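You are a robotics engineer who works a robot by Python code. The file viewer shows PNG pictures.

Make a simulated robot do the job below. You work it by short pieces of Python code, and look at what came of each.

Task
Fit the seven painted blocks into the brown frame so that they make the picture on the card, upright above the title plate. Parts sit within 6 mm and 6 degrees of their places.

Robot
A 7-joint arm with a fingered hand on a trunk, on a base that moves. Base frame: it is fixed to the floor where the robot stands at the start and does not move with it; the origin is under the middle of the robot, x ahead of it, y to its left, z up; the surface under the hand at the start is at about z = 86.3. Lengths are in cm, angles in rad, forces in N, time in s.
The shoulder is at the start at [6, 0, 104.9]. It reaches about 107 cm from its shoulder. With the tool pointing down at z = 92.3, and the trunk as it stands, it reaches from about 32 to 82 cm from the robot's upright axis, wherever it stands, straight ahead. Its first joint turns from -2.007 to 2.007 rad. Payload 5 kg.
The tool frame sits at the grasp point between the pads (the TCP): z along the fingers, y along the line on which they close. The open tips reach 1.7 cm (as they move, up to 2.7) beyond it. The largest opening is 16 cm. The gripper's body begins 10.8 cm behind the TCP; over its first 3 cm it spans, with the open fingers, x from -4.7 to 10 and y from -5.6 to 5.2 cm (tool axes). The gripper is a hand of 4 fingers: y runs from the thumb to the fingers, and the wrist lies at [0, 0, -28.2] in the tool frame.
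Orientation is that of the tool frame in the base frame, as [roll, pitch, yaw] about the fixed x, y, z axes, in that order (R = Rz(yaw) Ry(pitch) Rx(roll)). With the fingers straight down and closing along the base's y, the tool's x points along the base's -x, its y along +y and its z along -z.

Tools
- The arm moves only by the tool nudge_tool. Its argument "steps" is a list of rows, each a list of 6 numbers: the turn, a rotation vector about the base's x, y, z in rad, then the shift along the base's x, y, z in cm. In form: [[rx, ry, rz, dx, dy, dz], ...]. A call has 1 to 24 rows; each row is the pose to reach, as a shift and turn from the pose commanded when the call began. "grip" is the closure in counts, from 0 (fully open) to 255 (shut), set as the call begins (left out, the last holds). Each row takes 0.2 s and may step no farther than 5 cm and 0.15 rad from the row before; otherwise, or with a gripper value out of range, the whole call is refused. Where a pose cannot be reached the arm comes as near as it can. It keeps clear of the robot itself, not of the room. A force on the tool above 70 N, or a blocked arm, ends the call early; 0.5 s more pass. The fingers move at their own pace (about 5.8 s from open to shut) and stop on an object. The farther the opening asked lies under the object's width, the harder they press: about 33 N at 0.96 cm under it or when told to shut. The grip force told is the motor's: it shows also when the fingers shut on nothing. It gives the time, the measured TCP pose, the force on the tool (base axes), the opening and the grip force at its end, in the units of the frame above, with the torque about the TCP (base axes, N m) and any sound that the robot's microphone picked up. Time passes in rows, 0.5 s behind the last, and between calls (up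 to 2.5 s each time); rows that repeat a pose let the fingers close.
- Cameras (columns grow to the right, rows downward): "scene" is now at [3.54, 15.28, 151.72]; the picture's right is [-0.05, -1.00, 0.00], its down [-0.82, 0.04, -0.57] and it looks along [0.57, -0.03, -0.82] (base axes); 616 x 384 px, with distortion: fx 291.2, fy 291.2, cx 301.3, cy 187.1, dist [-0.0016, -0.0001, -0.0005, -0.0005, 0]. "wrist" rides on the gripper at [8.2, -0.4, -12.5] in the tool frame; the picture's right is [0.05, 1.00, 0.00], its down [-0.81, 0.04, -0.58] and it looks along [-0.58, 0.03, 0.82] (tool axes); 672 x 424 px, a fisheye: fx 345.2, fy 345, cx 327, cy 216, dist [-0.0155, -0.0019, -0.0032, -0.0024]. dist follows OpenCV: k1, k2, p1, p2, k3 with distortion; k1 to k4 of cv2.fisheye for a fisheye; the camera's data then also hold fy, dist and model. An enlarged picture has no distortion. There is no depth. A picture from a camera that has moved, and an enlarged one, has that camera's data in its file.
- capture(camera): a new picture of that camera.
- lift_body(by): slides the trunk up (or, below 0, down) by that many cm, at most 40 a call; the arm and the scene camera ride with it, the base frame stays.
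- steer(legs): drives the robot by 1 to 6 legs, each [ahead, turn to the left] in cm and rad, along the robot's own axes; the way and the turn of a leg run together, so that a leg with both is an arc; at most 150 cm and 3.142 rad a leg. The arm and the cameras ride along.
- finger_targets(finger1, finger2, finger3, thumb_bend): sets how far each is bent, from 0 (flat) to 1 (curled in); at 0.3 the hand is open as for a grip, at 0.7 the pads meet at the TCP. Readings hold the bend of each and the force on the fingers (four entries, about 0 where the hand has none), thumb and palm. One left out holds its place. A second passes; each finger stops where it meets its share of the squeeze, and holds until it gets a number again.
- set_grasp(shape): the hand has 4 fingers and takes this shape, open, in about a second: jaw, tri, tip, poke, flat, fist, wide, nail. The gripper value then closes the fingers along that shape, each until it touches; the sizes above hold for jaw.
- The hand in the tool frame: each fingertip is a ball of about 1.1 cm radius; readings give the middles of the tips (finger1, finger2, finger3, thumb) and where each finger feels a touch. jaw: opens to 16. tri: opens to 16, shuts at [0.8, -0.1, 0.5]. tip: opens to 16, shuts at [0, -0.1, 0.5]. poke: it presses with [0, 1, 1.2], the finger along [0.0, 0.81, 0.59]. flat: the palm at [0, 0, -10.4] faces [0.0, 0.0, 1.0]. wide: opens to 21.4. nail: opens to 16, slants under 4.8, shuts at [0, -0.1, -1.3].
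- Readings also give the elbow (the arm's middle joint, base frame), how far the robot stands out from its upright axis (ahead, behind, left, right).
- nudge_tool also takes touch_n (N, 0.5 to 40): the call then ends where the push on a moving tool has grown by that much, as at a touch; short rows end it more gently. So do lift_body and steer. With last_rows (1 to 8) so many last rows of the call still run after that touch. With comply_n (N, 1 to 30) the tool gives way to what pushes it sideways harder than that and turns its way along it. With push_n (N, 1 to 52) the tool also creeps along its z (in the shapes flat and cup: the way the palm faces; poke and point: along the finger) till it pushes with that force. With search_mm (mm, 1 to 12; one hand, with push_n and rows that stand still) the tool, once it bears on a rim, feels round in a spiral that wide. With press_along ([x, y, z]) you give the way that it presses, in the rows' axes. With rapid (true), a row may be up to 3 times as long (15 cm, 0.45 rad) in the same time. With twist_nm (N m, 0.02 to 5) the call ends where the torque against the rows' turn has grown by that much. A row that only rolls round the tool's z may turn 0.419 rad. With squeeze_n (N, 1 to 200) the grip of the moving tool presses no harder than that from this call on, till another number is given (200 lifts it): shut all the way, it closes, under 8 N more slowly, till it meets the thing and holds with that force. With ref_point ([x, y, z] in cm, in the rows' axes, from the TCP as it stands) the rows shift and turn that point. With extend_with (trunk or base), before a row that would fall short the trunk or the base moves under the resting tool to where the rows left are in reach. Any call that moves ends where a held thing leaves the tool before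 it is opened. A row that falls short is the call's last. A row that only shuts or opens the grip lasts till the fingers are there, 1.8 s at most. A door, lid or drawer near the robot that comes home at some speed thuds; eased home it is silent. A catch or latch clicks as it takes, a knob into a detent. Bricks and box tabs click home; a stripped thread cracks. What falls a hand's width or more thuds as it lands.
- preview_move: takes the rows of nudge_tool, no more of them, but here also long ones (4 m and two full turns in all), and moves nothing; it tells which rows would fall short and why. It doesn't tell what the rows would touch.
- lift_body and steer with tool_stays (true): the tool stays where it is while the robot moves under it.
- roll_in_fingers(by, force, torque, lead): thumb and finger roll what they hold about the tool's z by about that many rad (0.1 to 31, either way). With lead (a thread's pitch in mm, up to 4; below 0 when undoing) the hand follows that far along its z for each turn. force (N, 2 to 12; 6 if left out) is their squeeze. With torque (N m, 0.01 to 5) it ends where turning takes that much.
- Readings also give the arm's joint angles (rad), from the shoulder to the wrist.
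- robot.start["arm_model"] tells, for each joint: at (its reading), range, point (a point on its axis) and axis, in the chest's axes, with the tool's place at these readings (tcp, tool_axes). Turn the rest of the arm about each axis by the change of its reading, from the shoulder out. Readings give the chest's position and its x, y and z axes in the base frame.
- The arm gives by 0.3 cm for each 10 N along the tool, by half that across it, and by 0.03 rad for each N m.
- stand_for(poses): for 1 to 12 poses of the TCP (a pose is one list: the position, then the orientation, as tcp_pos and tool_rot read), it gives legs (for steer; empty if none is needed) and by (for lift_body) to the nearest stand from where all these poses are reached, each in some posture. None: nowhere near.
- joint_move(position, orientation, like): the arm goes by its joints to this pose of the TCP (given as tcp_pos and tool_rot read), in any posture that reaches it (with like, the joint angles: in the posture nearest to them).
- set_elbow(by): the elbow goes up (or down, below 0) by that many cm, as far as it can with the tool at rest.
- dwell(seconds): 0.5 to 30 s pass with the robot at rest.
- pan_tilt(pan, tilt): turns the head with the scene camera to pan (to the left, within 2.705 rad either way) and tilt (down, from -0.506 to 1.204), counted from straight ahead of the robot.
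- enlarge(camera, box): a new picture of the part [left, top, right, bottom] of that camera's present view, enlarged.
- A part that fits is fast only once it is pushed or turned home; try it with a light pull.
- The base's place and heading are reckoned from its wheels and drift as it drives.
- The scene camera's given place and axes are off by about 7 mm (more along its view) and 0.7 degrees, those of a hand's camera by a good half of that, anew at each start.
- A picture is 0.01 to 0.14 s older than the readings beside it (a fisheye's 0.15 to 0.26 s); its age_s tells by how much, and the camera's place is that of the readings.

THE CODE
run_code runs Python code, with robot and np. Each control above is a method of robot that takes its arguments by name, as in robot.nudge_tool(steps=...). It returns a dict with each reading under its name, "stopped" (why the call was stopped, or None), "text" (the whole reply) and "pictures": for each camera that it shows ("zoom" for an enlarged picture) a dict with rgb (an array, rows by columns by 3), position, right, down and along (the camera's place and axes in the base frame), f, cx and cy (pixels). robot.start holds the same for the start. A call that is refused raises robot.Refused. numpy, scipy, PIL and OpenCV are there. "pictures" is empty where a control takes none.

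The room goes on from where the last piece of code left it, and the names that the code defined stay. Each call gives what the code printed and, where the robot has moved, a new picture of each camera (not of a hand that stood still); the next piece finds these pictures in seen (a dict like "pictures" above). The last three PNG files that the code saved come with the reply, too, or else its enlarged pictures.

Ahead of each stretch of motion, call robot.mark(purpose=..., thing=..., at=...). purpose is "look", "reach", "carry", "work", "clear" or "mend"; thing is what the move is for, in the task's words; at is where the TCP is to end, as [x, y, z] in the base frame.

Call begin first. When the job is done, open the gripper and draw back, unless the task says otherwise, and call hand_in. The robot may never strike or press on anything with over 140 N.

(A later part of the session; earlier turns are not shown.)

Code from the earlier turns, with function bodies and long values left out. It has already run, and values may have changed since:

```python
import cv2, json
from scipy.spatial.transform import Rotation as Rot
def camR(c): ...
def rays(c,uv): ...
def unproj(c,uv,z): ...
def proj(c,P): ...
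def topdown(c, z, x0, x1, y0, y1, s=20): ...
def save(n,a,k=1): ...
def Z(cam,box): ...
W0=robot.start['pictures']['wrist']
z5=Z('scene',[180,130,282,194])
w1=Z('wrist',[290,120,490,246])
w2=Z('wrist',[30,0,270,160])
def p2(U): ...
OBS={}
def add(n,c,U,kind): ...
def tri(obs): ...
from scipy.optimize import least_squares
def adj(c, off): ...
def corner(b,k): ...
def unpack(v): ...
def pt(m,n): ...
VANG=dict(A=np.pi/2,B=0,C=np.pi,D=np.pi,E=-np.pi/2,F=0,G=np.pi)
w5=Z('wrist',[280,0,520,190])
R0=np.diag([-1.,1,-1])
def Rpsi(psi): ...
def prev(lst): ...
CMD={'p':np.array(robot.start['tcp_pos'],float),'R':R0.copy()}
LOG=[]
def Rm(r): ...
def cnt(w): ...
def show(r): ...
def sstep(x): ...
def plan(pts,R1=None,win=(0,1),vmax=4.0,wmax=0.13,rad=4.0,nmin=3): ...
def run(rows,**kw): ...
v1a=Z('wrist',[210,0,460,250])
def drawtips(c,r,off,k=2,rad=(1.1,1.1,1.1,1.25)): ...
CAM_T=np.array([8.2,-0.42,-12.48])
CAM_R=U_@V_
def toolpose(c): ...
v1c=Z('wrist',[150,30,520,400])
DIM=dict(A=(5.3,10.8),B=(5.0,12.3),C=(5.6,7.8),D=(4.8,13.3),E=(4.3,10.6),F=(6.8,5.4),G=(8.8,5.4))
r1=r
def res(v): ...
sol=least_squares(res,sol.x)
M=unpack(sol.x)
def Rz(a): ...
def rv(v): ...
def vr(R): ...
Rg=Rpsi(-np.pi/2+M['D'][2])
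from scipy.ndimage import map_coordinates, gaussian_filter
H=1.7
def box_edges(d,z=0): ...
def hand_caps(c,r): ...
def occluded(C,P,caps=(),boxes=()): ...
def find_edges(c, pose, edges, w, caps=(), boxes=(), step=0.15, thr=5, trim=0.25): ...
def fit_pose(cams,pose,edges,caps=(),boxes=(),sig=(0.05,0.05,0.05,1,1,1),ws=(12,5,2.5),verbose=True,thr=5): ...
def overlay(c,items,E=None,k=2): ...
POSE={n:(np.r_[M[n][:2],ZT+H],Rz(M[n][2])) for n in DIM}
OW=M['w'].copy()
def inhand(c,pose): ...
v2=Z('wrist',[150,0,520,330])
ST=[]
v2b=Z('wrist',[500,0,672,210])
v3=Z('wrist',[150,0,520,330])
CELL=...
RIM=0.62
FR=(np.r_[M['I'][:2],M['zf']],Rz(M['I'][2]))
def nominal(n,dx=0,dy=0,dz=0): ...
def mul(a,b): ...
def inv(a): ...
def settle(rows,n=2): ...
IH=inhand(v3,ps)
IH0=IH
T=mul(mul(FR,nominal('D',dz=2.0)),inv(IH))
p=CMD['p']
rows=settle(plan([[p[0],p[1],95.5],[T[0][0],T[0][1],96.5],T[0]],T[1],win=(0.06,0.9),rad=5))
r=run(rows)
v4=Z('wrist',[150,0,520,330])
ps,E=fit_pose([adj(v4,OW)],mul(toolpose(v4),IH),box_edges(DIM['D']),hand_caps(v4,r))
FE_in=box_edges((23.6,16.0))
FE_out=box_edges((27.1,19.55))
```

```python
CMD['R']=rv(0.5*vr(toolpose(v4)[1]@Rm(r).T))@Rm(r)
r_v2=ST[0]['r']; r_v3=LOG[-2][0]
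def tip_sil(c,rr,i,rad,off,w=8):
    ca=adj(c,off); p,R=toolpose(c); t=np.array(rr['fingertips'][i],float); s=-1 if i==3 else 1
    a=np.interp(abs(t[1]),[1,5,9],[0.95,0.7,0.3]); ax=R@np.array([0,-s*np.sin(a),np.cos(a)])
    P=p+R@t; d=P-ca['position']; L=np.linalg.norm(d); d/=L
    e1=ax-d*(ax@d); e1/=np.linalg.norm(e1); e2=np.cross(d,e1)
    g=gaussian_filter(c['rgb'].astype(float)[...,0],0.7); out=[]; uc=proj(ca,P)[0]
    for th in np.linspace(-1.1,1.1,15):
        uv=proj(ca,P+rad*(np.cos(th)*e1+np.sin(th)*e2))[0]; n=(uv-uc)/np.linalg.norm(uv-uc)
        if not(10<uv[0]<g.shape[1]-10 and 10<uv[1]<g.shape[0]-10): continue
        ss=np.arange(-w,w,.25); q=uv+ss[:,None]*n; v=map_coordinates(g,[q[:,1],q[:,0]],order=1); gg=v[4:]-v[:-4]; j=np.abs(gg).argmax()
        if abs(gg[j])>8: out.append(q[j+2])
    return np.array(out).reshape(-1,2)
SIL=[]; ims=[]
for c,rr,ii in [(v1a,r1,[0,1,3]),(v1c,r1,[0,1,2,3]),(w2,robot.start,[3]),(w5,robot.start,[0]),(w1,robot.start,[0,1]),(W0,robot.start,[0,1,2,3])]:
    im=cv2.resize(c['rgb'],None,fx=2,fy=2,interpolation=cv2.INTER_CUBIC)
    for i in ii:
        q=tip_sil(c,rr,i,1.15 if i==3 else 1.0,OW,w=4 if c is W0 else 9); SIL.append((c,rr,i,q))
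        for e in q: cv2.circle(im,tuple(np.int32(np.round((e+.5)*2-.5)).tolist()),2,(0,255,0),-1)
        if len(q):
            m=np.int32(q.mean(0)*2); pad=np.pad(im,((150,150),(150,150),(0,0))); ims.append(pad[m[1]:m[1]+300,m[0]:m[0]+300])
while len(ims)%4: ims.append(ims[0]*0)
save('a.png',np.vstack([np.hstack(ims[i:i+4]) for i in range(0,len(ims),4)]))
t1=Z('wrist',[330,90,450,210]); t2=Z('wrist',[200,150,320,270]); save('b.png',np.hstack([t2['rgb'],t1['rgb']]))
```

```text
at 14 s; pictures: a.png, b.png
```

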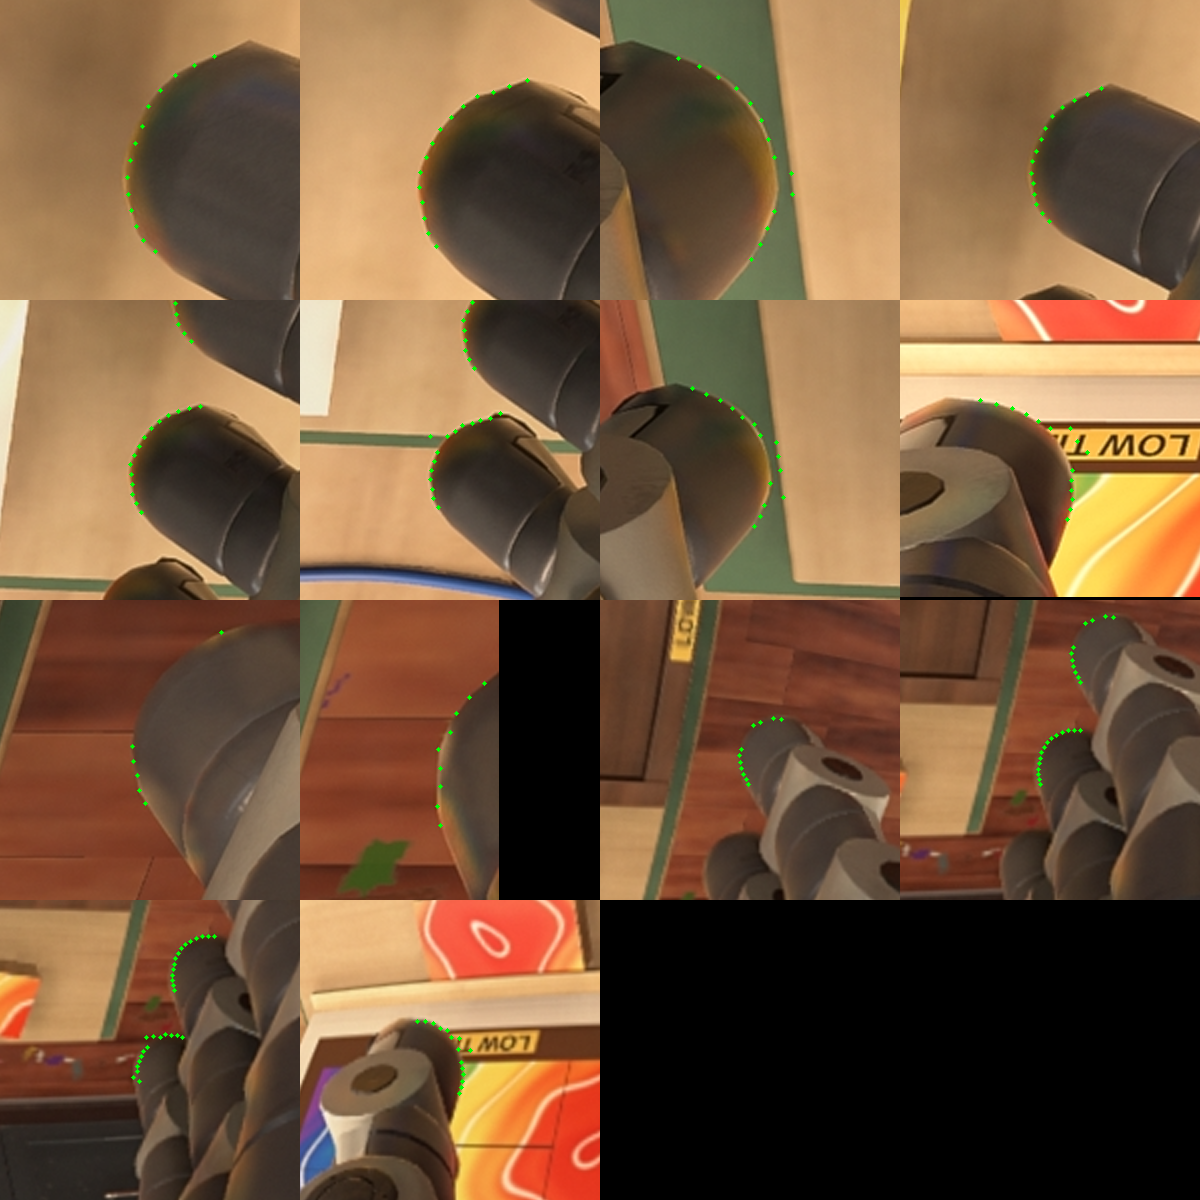

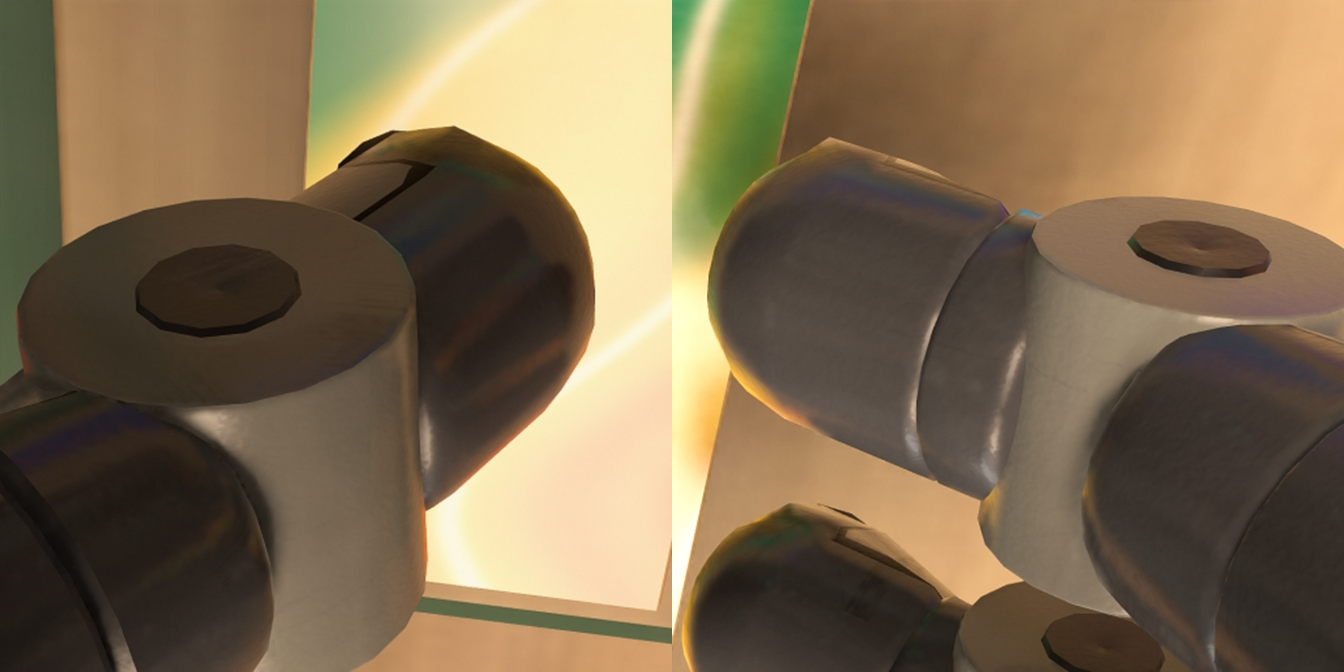

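```python
def sil_res(off,rf,rt):
    out=[]
    for c,rr,i,q in SIL:
        if not len(q): continue
        ca=adj(c,off); p,R=toolpose(c); P=p+R@np.array(rr['fingertips'][i])
        e=np.linalg.norm(np.cross(P-ca['position'],rays(ca,q)),axis=1)-(rt if i==3 else rf)
        out+=list(np.sign(e)*np.sqrt(np.log1p((e/0.06)**2))/2)
    return out
so=least_squares(lambda x:np.r_[sil_res(x[:6],x[6],x[7]),(x[:3]-OW[:3])/0.003,x[3:6]/0.5],np.r_[OW,1.0,1.15])
print(so.x,np.sqrt(np.diag(np.linalg.inv(so.jac.T@so.jac))),OW)
print('cam in tool',CAM_T+CAM_R.T@so.x[3:6],CAM_T+CAM_R.T@OW[3:])
ps_,E=fit_pose([adj(v3,so.x[:6])],mul(toolpose(v3),IH0),box_edges(DIM['D']),hand_caps(v3,r_v3)); print(inhand(v3,ps_))
v5=Z('wrist',[150,0,520,330]); print(v5['age_s'],v5['position'],v4['position'])
for n in 'DFG':
    ps_,E=fit_pose([adj(v5,OW)],POSE[n],box_edges(DIM[n]),hand_caps(v5,r),sig=(.004,.004,.05,1,1,1),ws=(20,10,4,2.5))
    if n=='D': save('a.png',overlay(adj(v5,OW),[(ps_,box_edges(DIM['D']),(0,255,255))],E[0]))
s3=Z('scene',[345,200,435,256]); save('b.png',s3['rgb'],2)
```

```text
[-0.004 -0.003  0.001  0.369 -0.254  0.843  1.054  1.293] [0.003 0.003 0.002 0.066 0.052 0.082 0.046 0.05 ] [-0.004 -0.004  0.002  0.343 -0.265  0.395]
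cam in tool [  7.94   -0.037 -11.645] [  8.206  -0.077 -12.005]
  fit n [176] rms px 0.45 d [-0.     0.     0.001  0.068 -0.263 -0.36 ] sd [0.005 0.022 0.002 0.013 0.018 0.033]
(array([-0.155, -0.097,  0.503]), array([[-0.006,  1.   , -0.004],
       [ 1.   ,  0.006,  0.005],
       [ 0.005, -0.004, -1.   ]]))
0.237 [ 32.37   3.77 107.14] [ 32.39   3.75 107.12]
  fit n [167] rms px 0.39 d [-0.     0.    -0.007 -0.107  0.154  0.002] sd [0.004 0.004 0.003 0.011 0.022 0.052]
  fit n [43] rms px 0.08 d [ 0.    -0.    -0.001  0.126  0.05   0.051] sd [0.004 0.004 0.007 0.333 0.114 0.936]
  fit n [66] rms px 0.47 d [-0.     0.    -0.006  0.212  0.04   0.05 ] sd [0.004 0.004 0.003 0.219 0.073 0.973]
at 14 s; pictures: a.png, b.png
```

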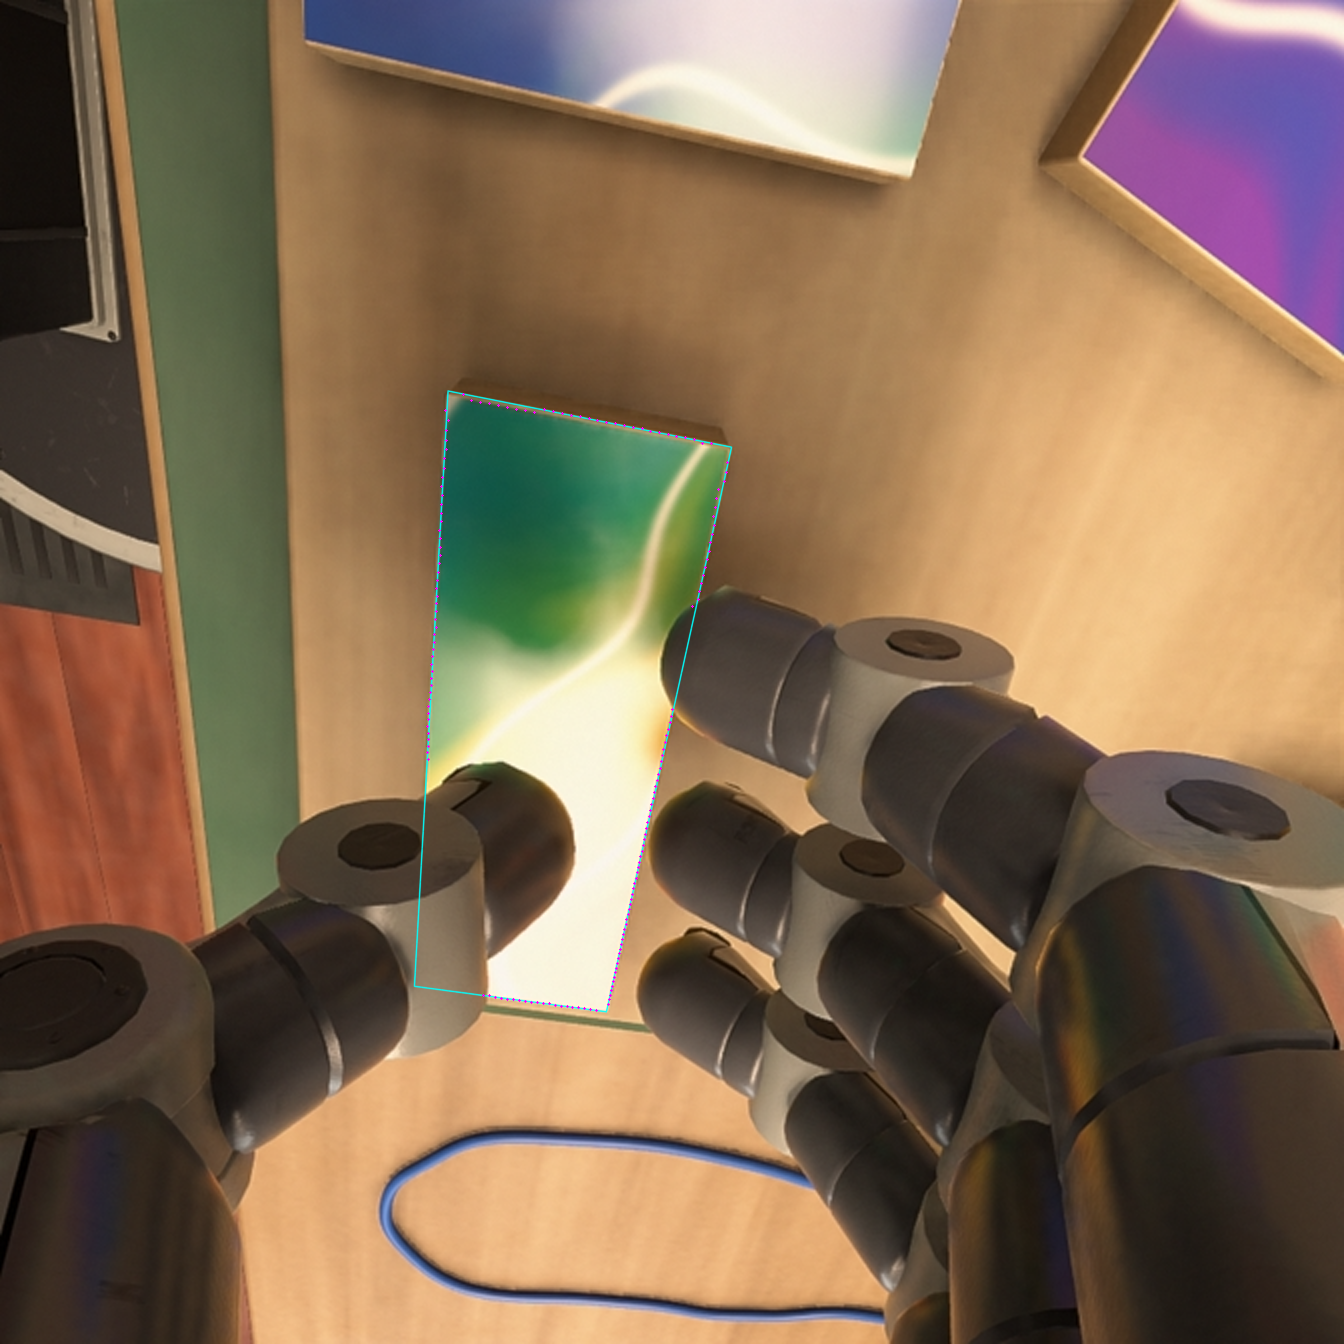

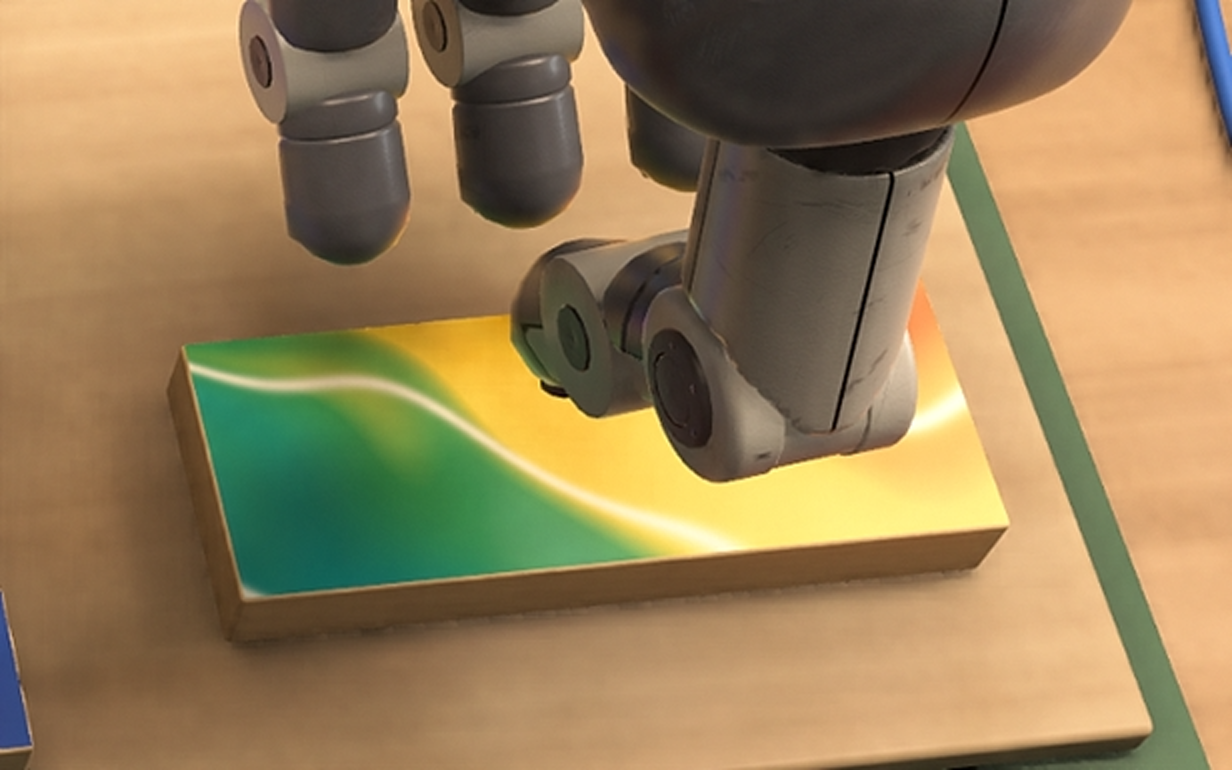

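```python
OW_old=OW.copy(); OW=so.x[:6].copy(); OW[5]=0.78
def run(rows,**kw):
    rows=np.array(rows,float)
    r=robot.nudge_tool(steps=[[float(x) for x in q] for q in rows],**kw)
    if r['stopped']:
        CMD['p']=np.array(r['tcp_pos'],float); CMD['R']=Rm(r)
    else:
        CMD['p']=CMD['p']+rows[-1,3:]; CMD['R']=Rot.from_rotvec(rows[-1,:3]).as_matrix()@CMD['R']
    LOG.append((r,CMD['p'].copy(),CMD['R'].copy())); show(r); return r
psD,E=fit_pose([adj(v5,OW)],(POSE['D'][0]+[0,0,-.3],POSE['D'][1]),box_edges(DIM['D']),hand_caps(v5,r),sig=(.004,.004,.05,1,1,1),ws=(10,4,2.5))
print(psD[0],vr(psD[1]))
p_,R_=toolpose(v5)
goal=np.r_[psD[0][:2],psD[0][2]+0.7]; Rg=Rpsi(-np.pi/2+vr(psD[1])[2])
tg=CMD['p']+goal-p_
robot.mark(purpose='mend',thing='green-yellow block',at=[float(goal[0]),float(goal[1]),float(goal[2]-.6)])
rows=plan([[tg[0],tg[1],93.5],tg],Rg@R_.T@CMD['R'],vmax=0.65,rad=2,win=(0,.6)); print(len(rows))
r=run(settle(rows,1),grip=cnt(7.2))
v6=Z('wrist',[150,0,520,330]); print(toolpose(v6)[0],vr(toolpose(v6)[1]@Rg.T))
ps,E=fit_pose([adj(v6,OW)],psD,box_edges(DIM['D']),hand_caps(v6,r)); print(inhand(v6,ps))
```

```text
fit n [166] rms px 0.40 d [-0.     0.    -0.006 -0.012 -0.064 -0.002] sd [0.004 0.004 0.003 0.011 0.022 0.052]
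[32.931 -5.909 89.085] [-0.     0.     0.039]
12
t 16.5 stop None tcp [32.95, -5.81, 89.54] cmd [32.951 -5.92  89.681] drot [ 0.002 -0.001  0.001]
 F [0.1, 0.0, -0.1] T [0.01, 0.01, 0.02] w 7.12 ff 0.0 [0.0, 0.0, 0.0, 0.1, 0.0, 0.0] tips [[2.97, 4.61, 0.58], [-0.01, 4.62, 0.62], [-2.99, 4.59, 0.56], [0.01, -4.77, 0.43]]
 extra {"joints allow a turn about the tool's z of": [5.934, -2.094]}
[32.992 -5.976 89.773] [ 0.002 -0.001  0.005]
  fit n [226] rms px 0.35 d [-0.004  0.006  0.005  0.131 -0.105 -0.099] sd [0.005 0.021 0.002 0.012 0.015 0.029]
(array([-0.042,  0.068,  0.787]), array([[-0.001,  1.   ,  0.007],
       [ 1.   ,  0.001,  0.007],
       [ 0.007,  0.007, -1.   ]]))
at 17 s; pictures: scene, wrist, 052_zoom.png
```

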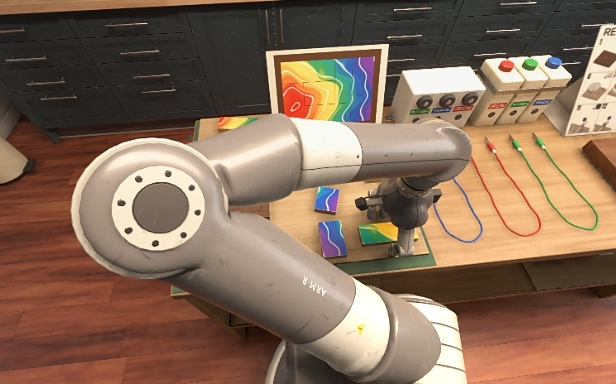

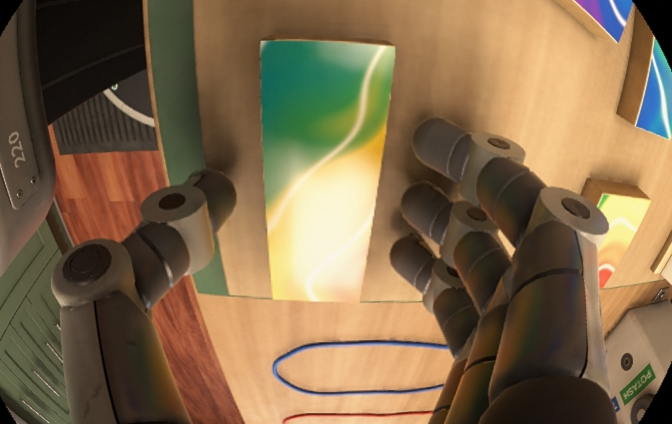

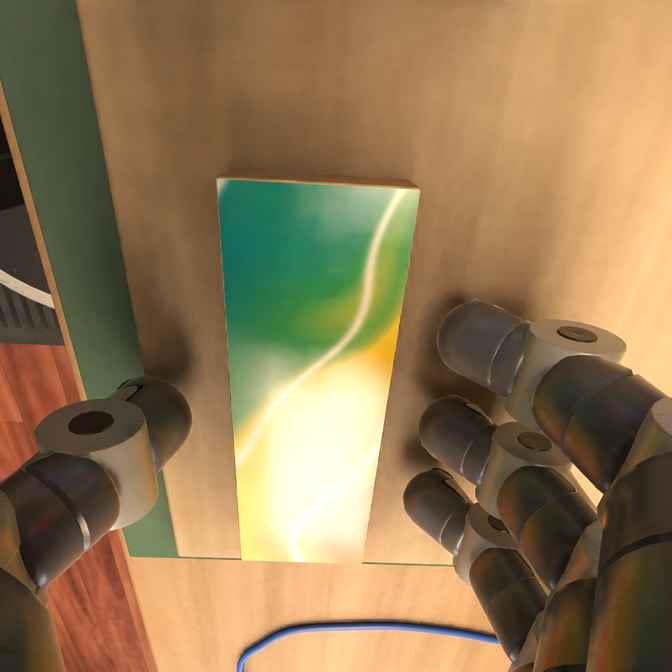

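```python
r=run([[0,0,0,0,0,-0.12*(i+1)] for i in range(10)],touch_n=2.0); print(r['text'])
v7=Z('wrist',[150,0,520,330]); print(toolpose(v7)[0],vr(toolpose(v7)[1]@Rg.T))
ps,E=fit_pose([adj(v7,OW)],psD,box_edges(DIM['D']),hand_caps(v7,r)); print(inhand(v7,ps))
```

```text
t 18.5 stop stopped in row 7: the force on the tool changed by as much as was asked; the commanded pose now lies on the row's line, as far along as the tool got tcp [32.94, -6.08, 89.09] cmd [32.94 -6.08 89.09] drot [0. 0. 0.]
 F [-0.3, -0.5, 0.4] T [-0.01, -0.02, -0.01] w 7.13 ff 0.2 [0.0, 0.0, 0.2, 0.1, 0.0, 0.1] tips [[2.97, 4.61, 0.58], [-0.01, 4.62, 0.62], [-2.99, 4.59, 0.56], [0.01, -4.77, 0.43]]
 extra {"joints allow a turn about the tool's z of": [5.934, -2.094], 'stopped in row 7': "the force on the tool changed by as much as was asked; the commanded pose now lies on the row's line, as far along as the tool got"}
clock: 18.5
tcp_pos: [32.94, -6.08, 89.09]
tool_rot: [3.139, -0.001, 1.614]
ft_force: [-0.3, -0.5, 0.4]
wrist_torque: [-0.01, -0.02, -0.01]
gripper_width: 7.13
finger_force: 0.2
shape: jaw
bend: [0.52, 0.52, 0.52, 0.52]
finger forces: [0.0, 0.0, 0.2, 0.1, 0.0, 0.1]
fingertips: [[2.97, 4.61, 0.58], [-0.01, 4.62, 0.62], [-2.99, 4.59, 0.56], [0.01, -4.77, 0.43]]
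joint angles: [-1.368, 0.885, -1.941, 2.587, 0.527, 1.377, -1.651]
elbow: [15.4, 28.02, 130.8]
joints allow a turn about the tool's z of: [5.934, -2.094]
trunk travel left (down, up): [-65.8, 33.2]
robot x, y, heading: [-0.1, 0.09, -0.005]
stands out: [41.7, 30.2, 36.2, 34.5]
chest position: [1.3, -0.01, 105.1]
chest axes: [[0.9999, 0.0, -0.0122], [0.0, 1.0, -0.0001], [0.0122, 0.0001, 0.9999]]
head pan, tilt: [-0.051, 0.956]
stopped in row 7: the force on the tool changed by as much as was asked; the commanded pose now lies on the row's line, as far along as the tool got
[32.971 -5.862 89.03 ] [ 0.003 -0.001  0.005]
  fit n [225] rms px 0.37 d [-0.003  0.007  0.004  0.022 -0.013 -0.167] sd [0.004 0.022 0.002 0.013 0.017 0.026]
(array([-0.059, -0.021,  0.112]), array([[-0.001,  1.   ,  0.005],
       [ 1.   ,  0.001,  0.008],
       [ 0.008,  0.005, -1.   ]]))
at 19 s; pictures: scene, wrist, 055_zoom.png
```

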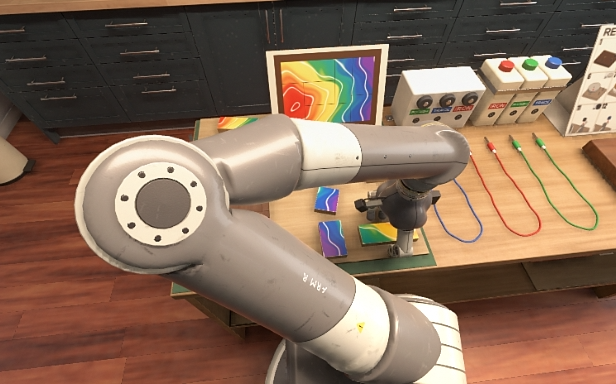

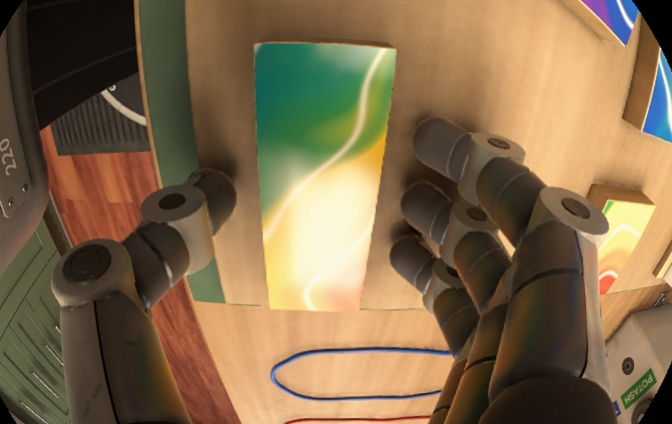

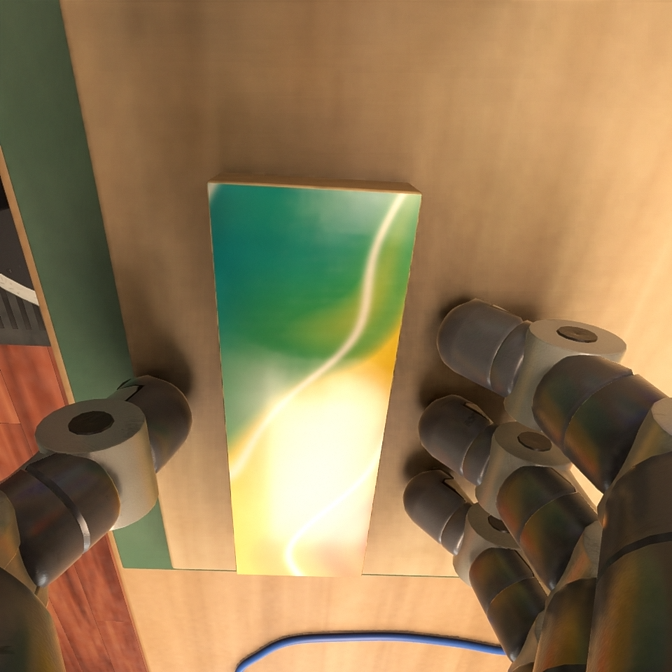

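```python
CMD['p']=np.array([32.951,-5.92,89.03]); CMD['R']=LOG[-2][2].copy()
r=run([[0,0,0,0,0,0.02]]*2,grip=255,squeeze_n=8)
v8=Z('wrist',[150,0,520,330])
ps,E=fit_pose([adj(v8,OW)],ps,box_edges(DIM['D']),hand_caps(v8,r)); IH=inhand(v8,ps); print(IH)
```

```text
t 20.5 stop None tcp [32.97, -6.07, 89.09] cmd [32.951 -5.92  89.05 ] drot [0.002 0.001 0.001]
 F [-1.1, 0.5, 2.9] T [-0.05, 0.09, 0.01] w 4.46 ff 7.5 [2.5, 2.7, 2.4, 0.1, 8.8, 0.0] tips [[3.02, 3.32, 0.54], [0.01, 3.19, 0.56], [-3.0, 3.34, 0.6], [0.01, -3.54, 0.45]]
 extra {'touch': [[3.01, 2.37, 0.68], [-0.02, 2.64, 0.97], [-3.11, 2.57, 0.78], [0.01, -2.88, 0.78]], "joints allow a turn about the tool's z of": [5.934, -2.094]}
  fit n [180] rms px 0.41 d [ 0.     0.004  0.003 -0.026 -0.079  0.154] sd [0.005 0.021 0.002 0.013 0.014 0.031]
(array([-0.061, -0.026,  0.077]), array([[ 0.003,  1.   ,  0.004],
       [ 1.   , -0.003,  0.011],
       [ 0.011,  0.004, -1.   ]]))
at 21 s; pictures: scene, wrist, 058_zoom.png
```

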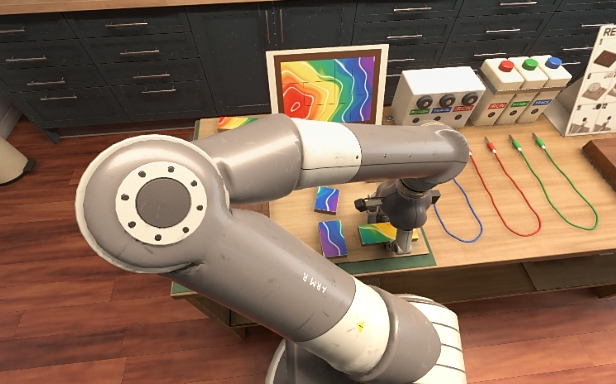

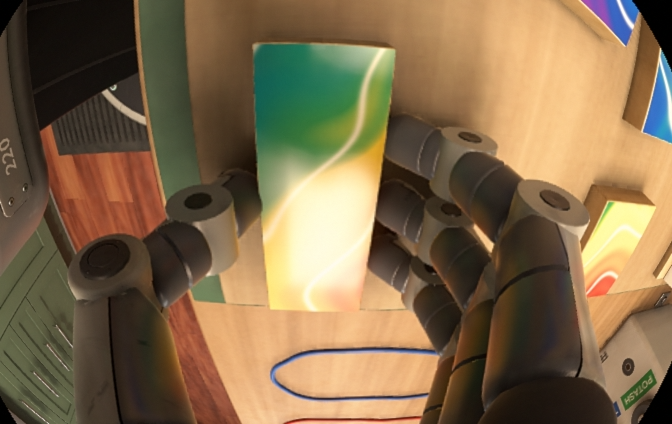

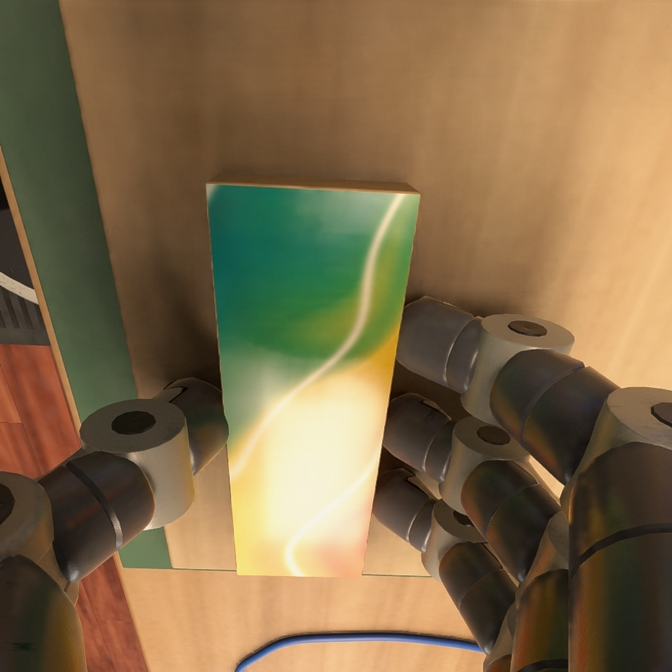

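```python
def res(v):
    m=unpack(v); r=[]; st=v[-12:].reshape(2,6)
    for n,o in OBS.items():
        P=pt(m,n)
        for c,uv,kind in o:
            off=m[kind]+(0 if kind=='s' else st[0] if c['position'][2]>120 else st[1])
            r+=list((proj(adj(c,off),P)[0]-uv)/(1.5 if (n[0] in 'OI' or n[-1]=='b') else 0.6))
    r+=list(m['s'][:3]/0.008)+list(m['s'][3:]/[.5,.5,.8])+list((m['w']-OW)/[.002,.002,.002,.02,.02,.02])
    r+=list(st[0]/[.002,.002,.002,.07,.07,.07])+list(st[1]/[.003,.003,.003,.15,.15,.15])
    for n,d in DIM.items(): r+=list((m[n][3:]-d)/0.02)
    return np.array(r)
OW[5]=0.72
sol2=least_squares(res,np.r_[sol.x,np.zeros(12)]); M=unpack(sol2.x)
for k,v in M.items(): print(k,v)
print(sol2.x[-12:],np.sqrt(np.mean(sol2.fun**2)))
OS=M['s'].copy(); ZT=M['zt']
POSE={n:(np.r_[M[n][:2],ZT+H],Rz(M[n][2])) for n in DIM}
FR=(np.r_[M['I'][:2],M['zf']],Rz(M['I'][2]))
T=mul(mul(FR,nominal('D',dz=2.0)),inv(IH))
robot.mark(purpose='carry',thing='green-yellow block',at=[float(T[0][0]),float(T[0][1]),float(T[0][2]-1.5)])
r=run([[0,0,0,0,0,z] for z in (0.3,0.9,1.7,2.5,3.0)])
v9=Z('wrist',[150,0,520,330])
ps,E=fit_pose([adj(v9,OW)],mul(toolpose(v9),IH),box_edges(DIM['D']),hand_caps(v9,r)); IH=inhand(v9,ps); print(IH)
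```

```text
A [59.467  6.371  0.051  5.299 10.804]
B [71.853 31.938 -0.1    5.01  12.291]
C [51.159 -7.525  0.048  5.599  7.807]
D [33.106 -5.927  0.049  4.804 13.303]
E [50.523  5.921  0.051  4.309 10.592]
F [42.784  7.554 -0.252  6.796  5.408]
G [31.954  7.506  0.049  8.796  5.403]
I [51.436 32.704  0.05  23.616 16.089]
zt 87.37788794084801
h 1.7086228779039005
zf 89.22423212916036
zfl 88.58575658234844
bw 1.753050599825042
s [ 0.003 -0.001  0.007 -0.797  0.002 -0.033]
w [-0.003 -0.003  0.     0.367 -0.257  0.718]
[ 0.002 -0.    -0.    -0.039 -0.007 -0.021 -0.002  0.001 -0.001  0.082 -0.121 -0.009] 0.5553172582379664
t 21.8 stop None tcp [32.91, -5.8, 92.16] cmd [32.951 -5.92  92.05 ] drot [ 0.002 -0.002  0.003]
 F [0.1, -0.5, -1.1] T [-0.03, 0.01, -0.01] w 4.45 ff 8.0 [2.5, 2.5, 2.1, 0.1, 7.2, 0.0] tips [[3.02, 3.32, 0.54], [0.01, 3.19, 0.56], [-3.0, 3.34, 0.6], [0.01, -3.54, 0.45]]
 extra {'touch': [[2.9, 2.4, 0.57], [0.0, 2.4, 0.56], [-3.06, 2.53, 0.55], [-0.02, -2.39, 0.39]], "joints allow a turn about the tool's z of": [5.934, -2.094]}
  fit n [182] rms px 0.46 d [ 0.002  0.001  0.     0.002 -0.006  0.032] sd [0.005 0.021 0.002 0.013 0.016 0.032]
(array([-0.066, -0.024,  0.045]), array([[ 0.003,  1.   ,  0.002],
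       [ 1.   , -0.003,  0.012],
       [ 0.012,  0.002, -1.   ]]))
at 22 s; pictures: scene, wrist, 061_zoom.png
```

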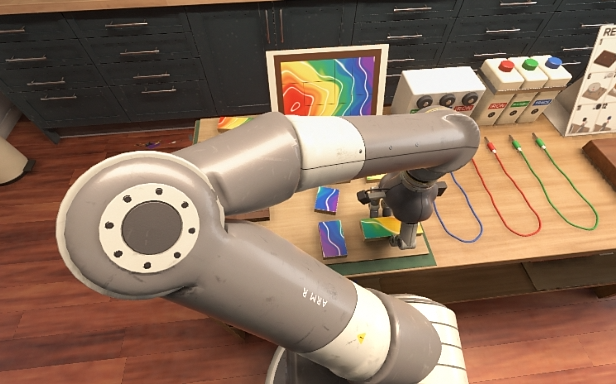

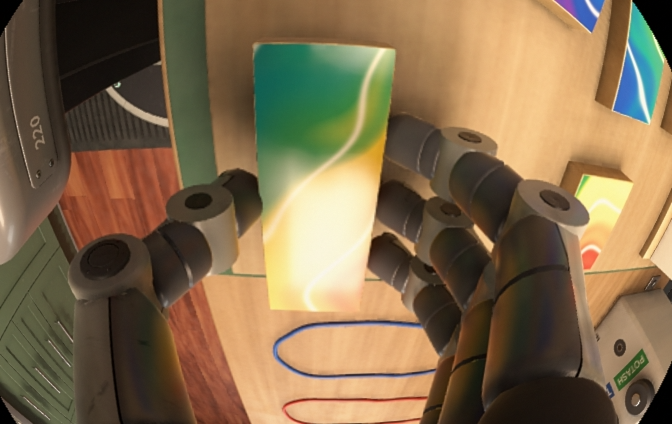

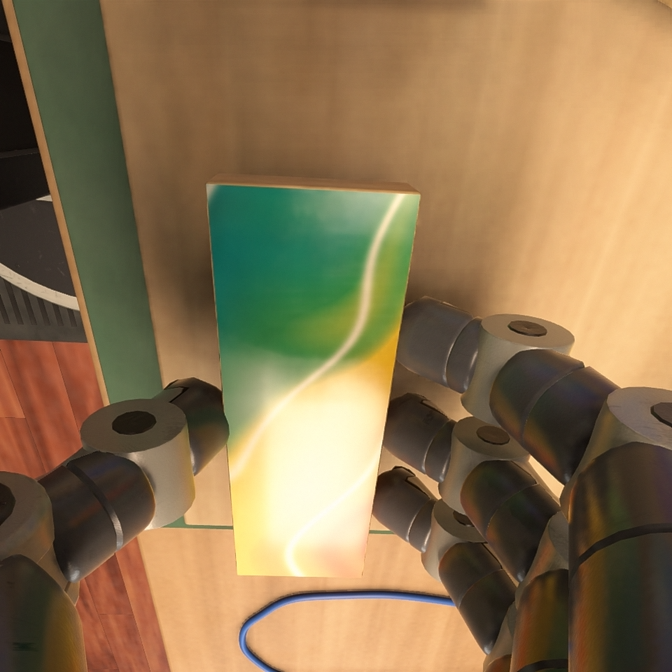

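```python
T=mul(mul(FR,nominal('D',dz=1.8,dx=-0.05,dy=0.05)),inv(IH)); print(T[0],vr(T[1]@R0.T))
p=CMD['p']; d=T[0]-p
rows=settle(plan([np.r_[(p+0.08*d)[:2],93.8],np.r_[(p+0.92*d)[:2],94.0],T[0]],T[1],win=(0.02,0.92),rad=5,vmax=3.5)); print(len(rows))
r=run(rows)
v4=Z('wrist',[150,0,520,330]); print(toolpose(v4)[0],vr(toolpose(v4)[1]@T[1].T))
ps,E=fit_pose([adj(v4,OW)],mul(toolpose(v4),IH),box_edges(DIM['D']),hand_caps(v4,r)); print(inhand(v4,ps))
FE_in=box_edges((23.6,16.05)); FE_out=box_edges((27.1,19.58))
save('a.png',overlay(adj(v4,OW),[(FR,FE_in+FE_out,(0,255,255))]))
```

```text
[56.635 27.531 92.15 ] [0.012 0.002 0.047]
20
t 25.9 stop None tcp [56.56, 27.48, 92.09] cmd [56.635 27.531 92.15 ] drot [0.006 0.003 0.   ]
 F [-0.3, 0.3, -0.9] T [0.01, 0.0, -0.01] w 4.45 ff 7.5 [2.5, 2.6, 2.1, 0.0, 7.2, 0.0] tips [[3.02, 3.32, 0.54], [0.01, 3.19, 0.56], [-3.0, 3.34, 0.6], [0.01, -3.54, 0.45]]
 extra {'mean force': [0.02, -0.21, -0.88], 'touch': [[3.02, 2.39, 0.54], [0.1, 2.37, 0.6], [-3.05, 2.4, 0.56], [-0.08, -2.6, 0.39]], "joints allow a turn about the tool's z of": [6.109, -1.396]}
[56.605 27.551 92.058] [ 0.006  0.002 -0.001]
  fit n [192] rms px 0.24 d [ 0.005  0.004  0.001 -0.07  -0.024  0.093] sd [0.017 0.004 0.002 0.011 0.011 0.027]
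(array([ 0.005, -0.043, -0.047]), array([[ 0.003,  1.   , -0.002],
       [ 1.   , -0.003,  0.007],
       [ 0.007, -0.002, -1.   ]]))
at 26 s; pictures: scene, wrist, a.png
```

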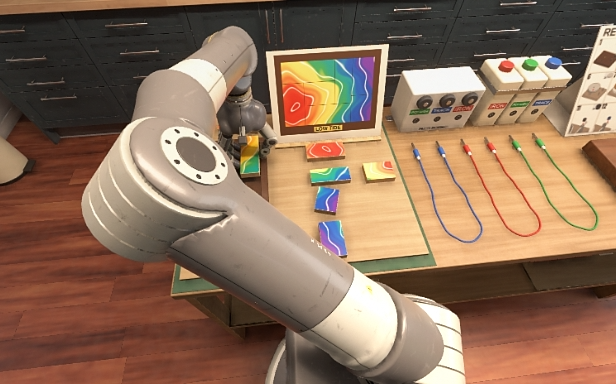

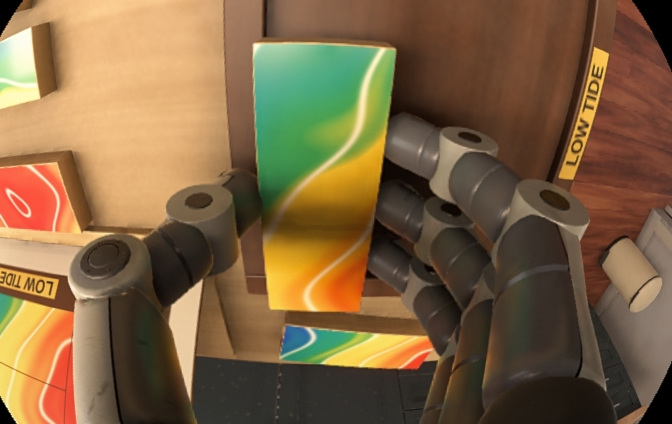

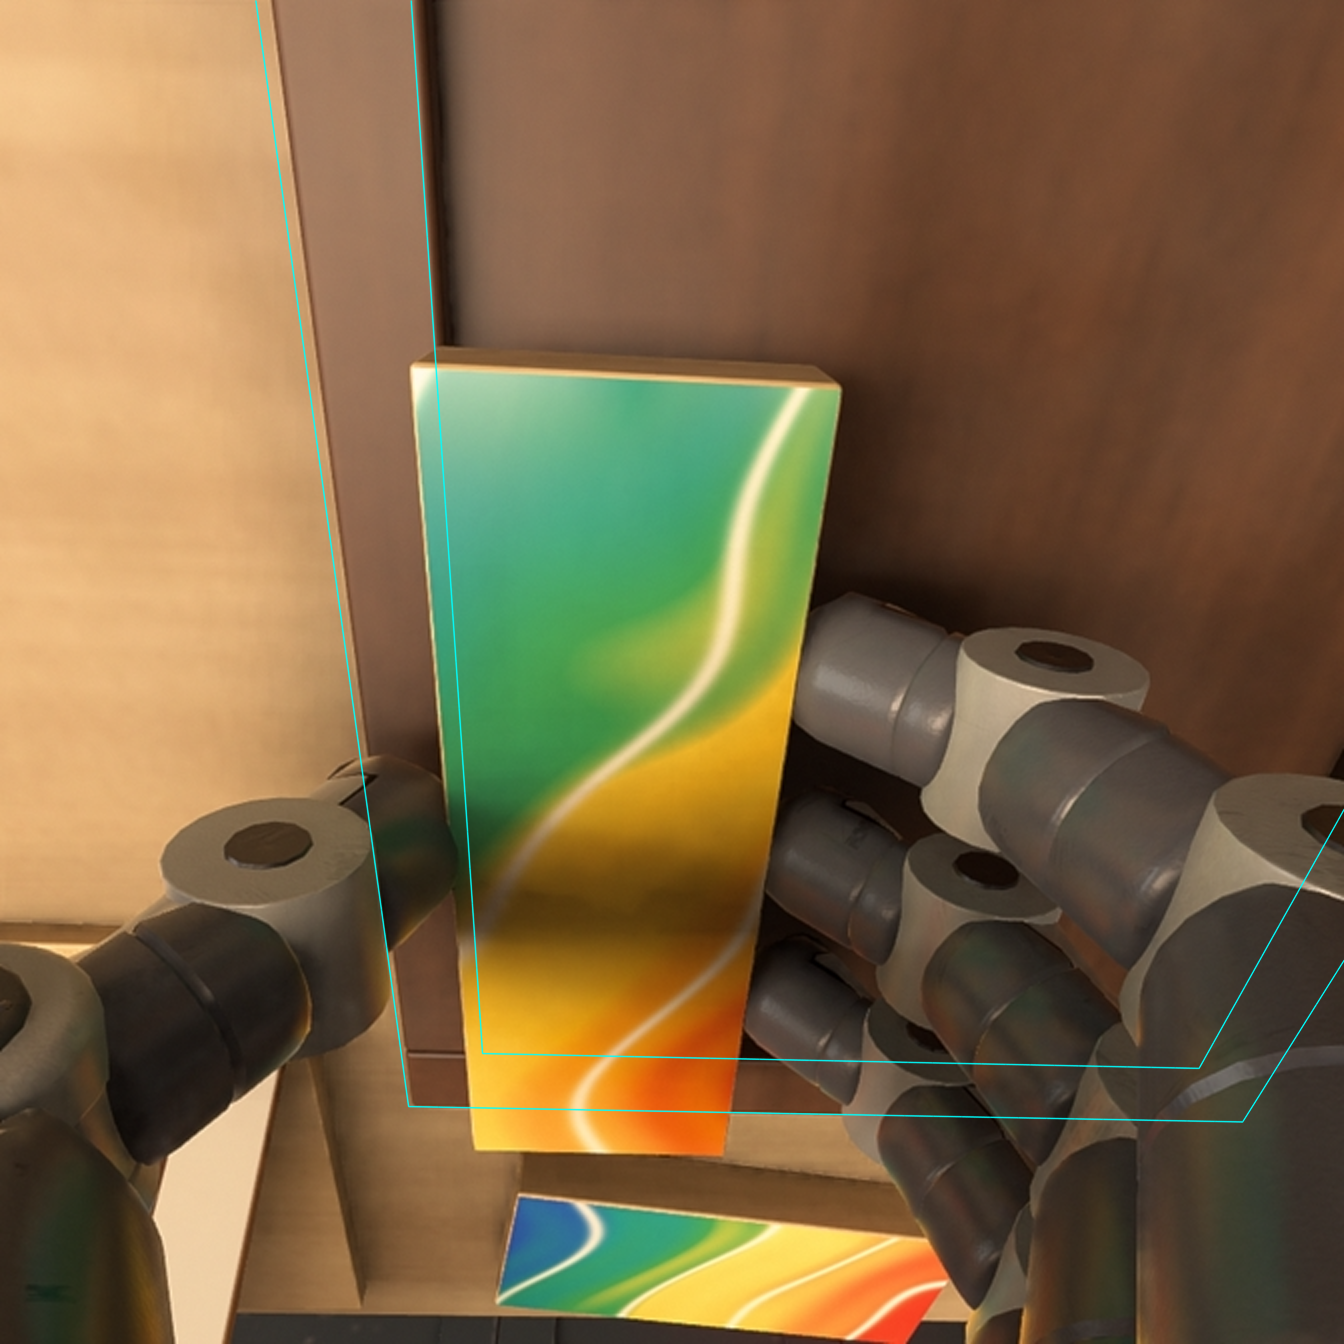

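```python
h1=Z('wrist',[0,0,280,280]); h2=Z('wrist',[500,20,660,200]); h3=Z('wrist',[230,230,450,400]); h4=Z('wrist',[200,0,320,120])
sh=Z('scene',[215,125,317,189])
save('a.png',np.vstack([np.hstack([h1['rgb'],h2['rgb']]),np.hstack([h3['rgb'],h4['rgb']])])); save('b.png',sh['rgb'],2)
for U in [(190,444),(247,441),(213,731),(152,735)]: print(mul(inv(FR),(unproj(adj(z5,OS),p2(U),FR[0][2])[0],np.eye(3)))[0])
```

```text
[4.139 9.627 0.   ]
[4.086 8.338 0.   ]
[-3.943  8.346  0.   ]
[-3.906  9.644  0.   ]
at 26 s; pictures: a.png, b.png
```

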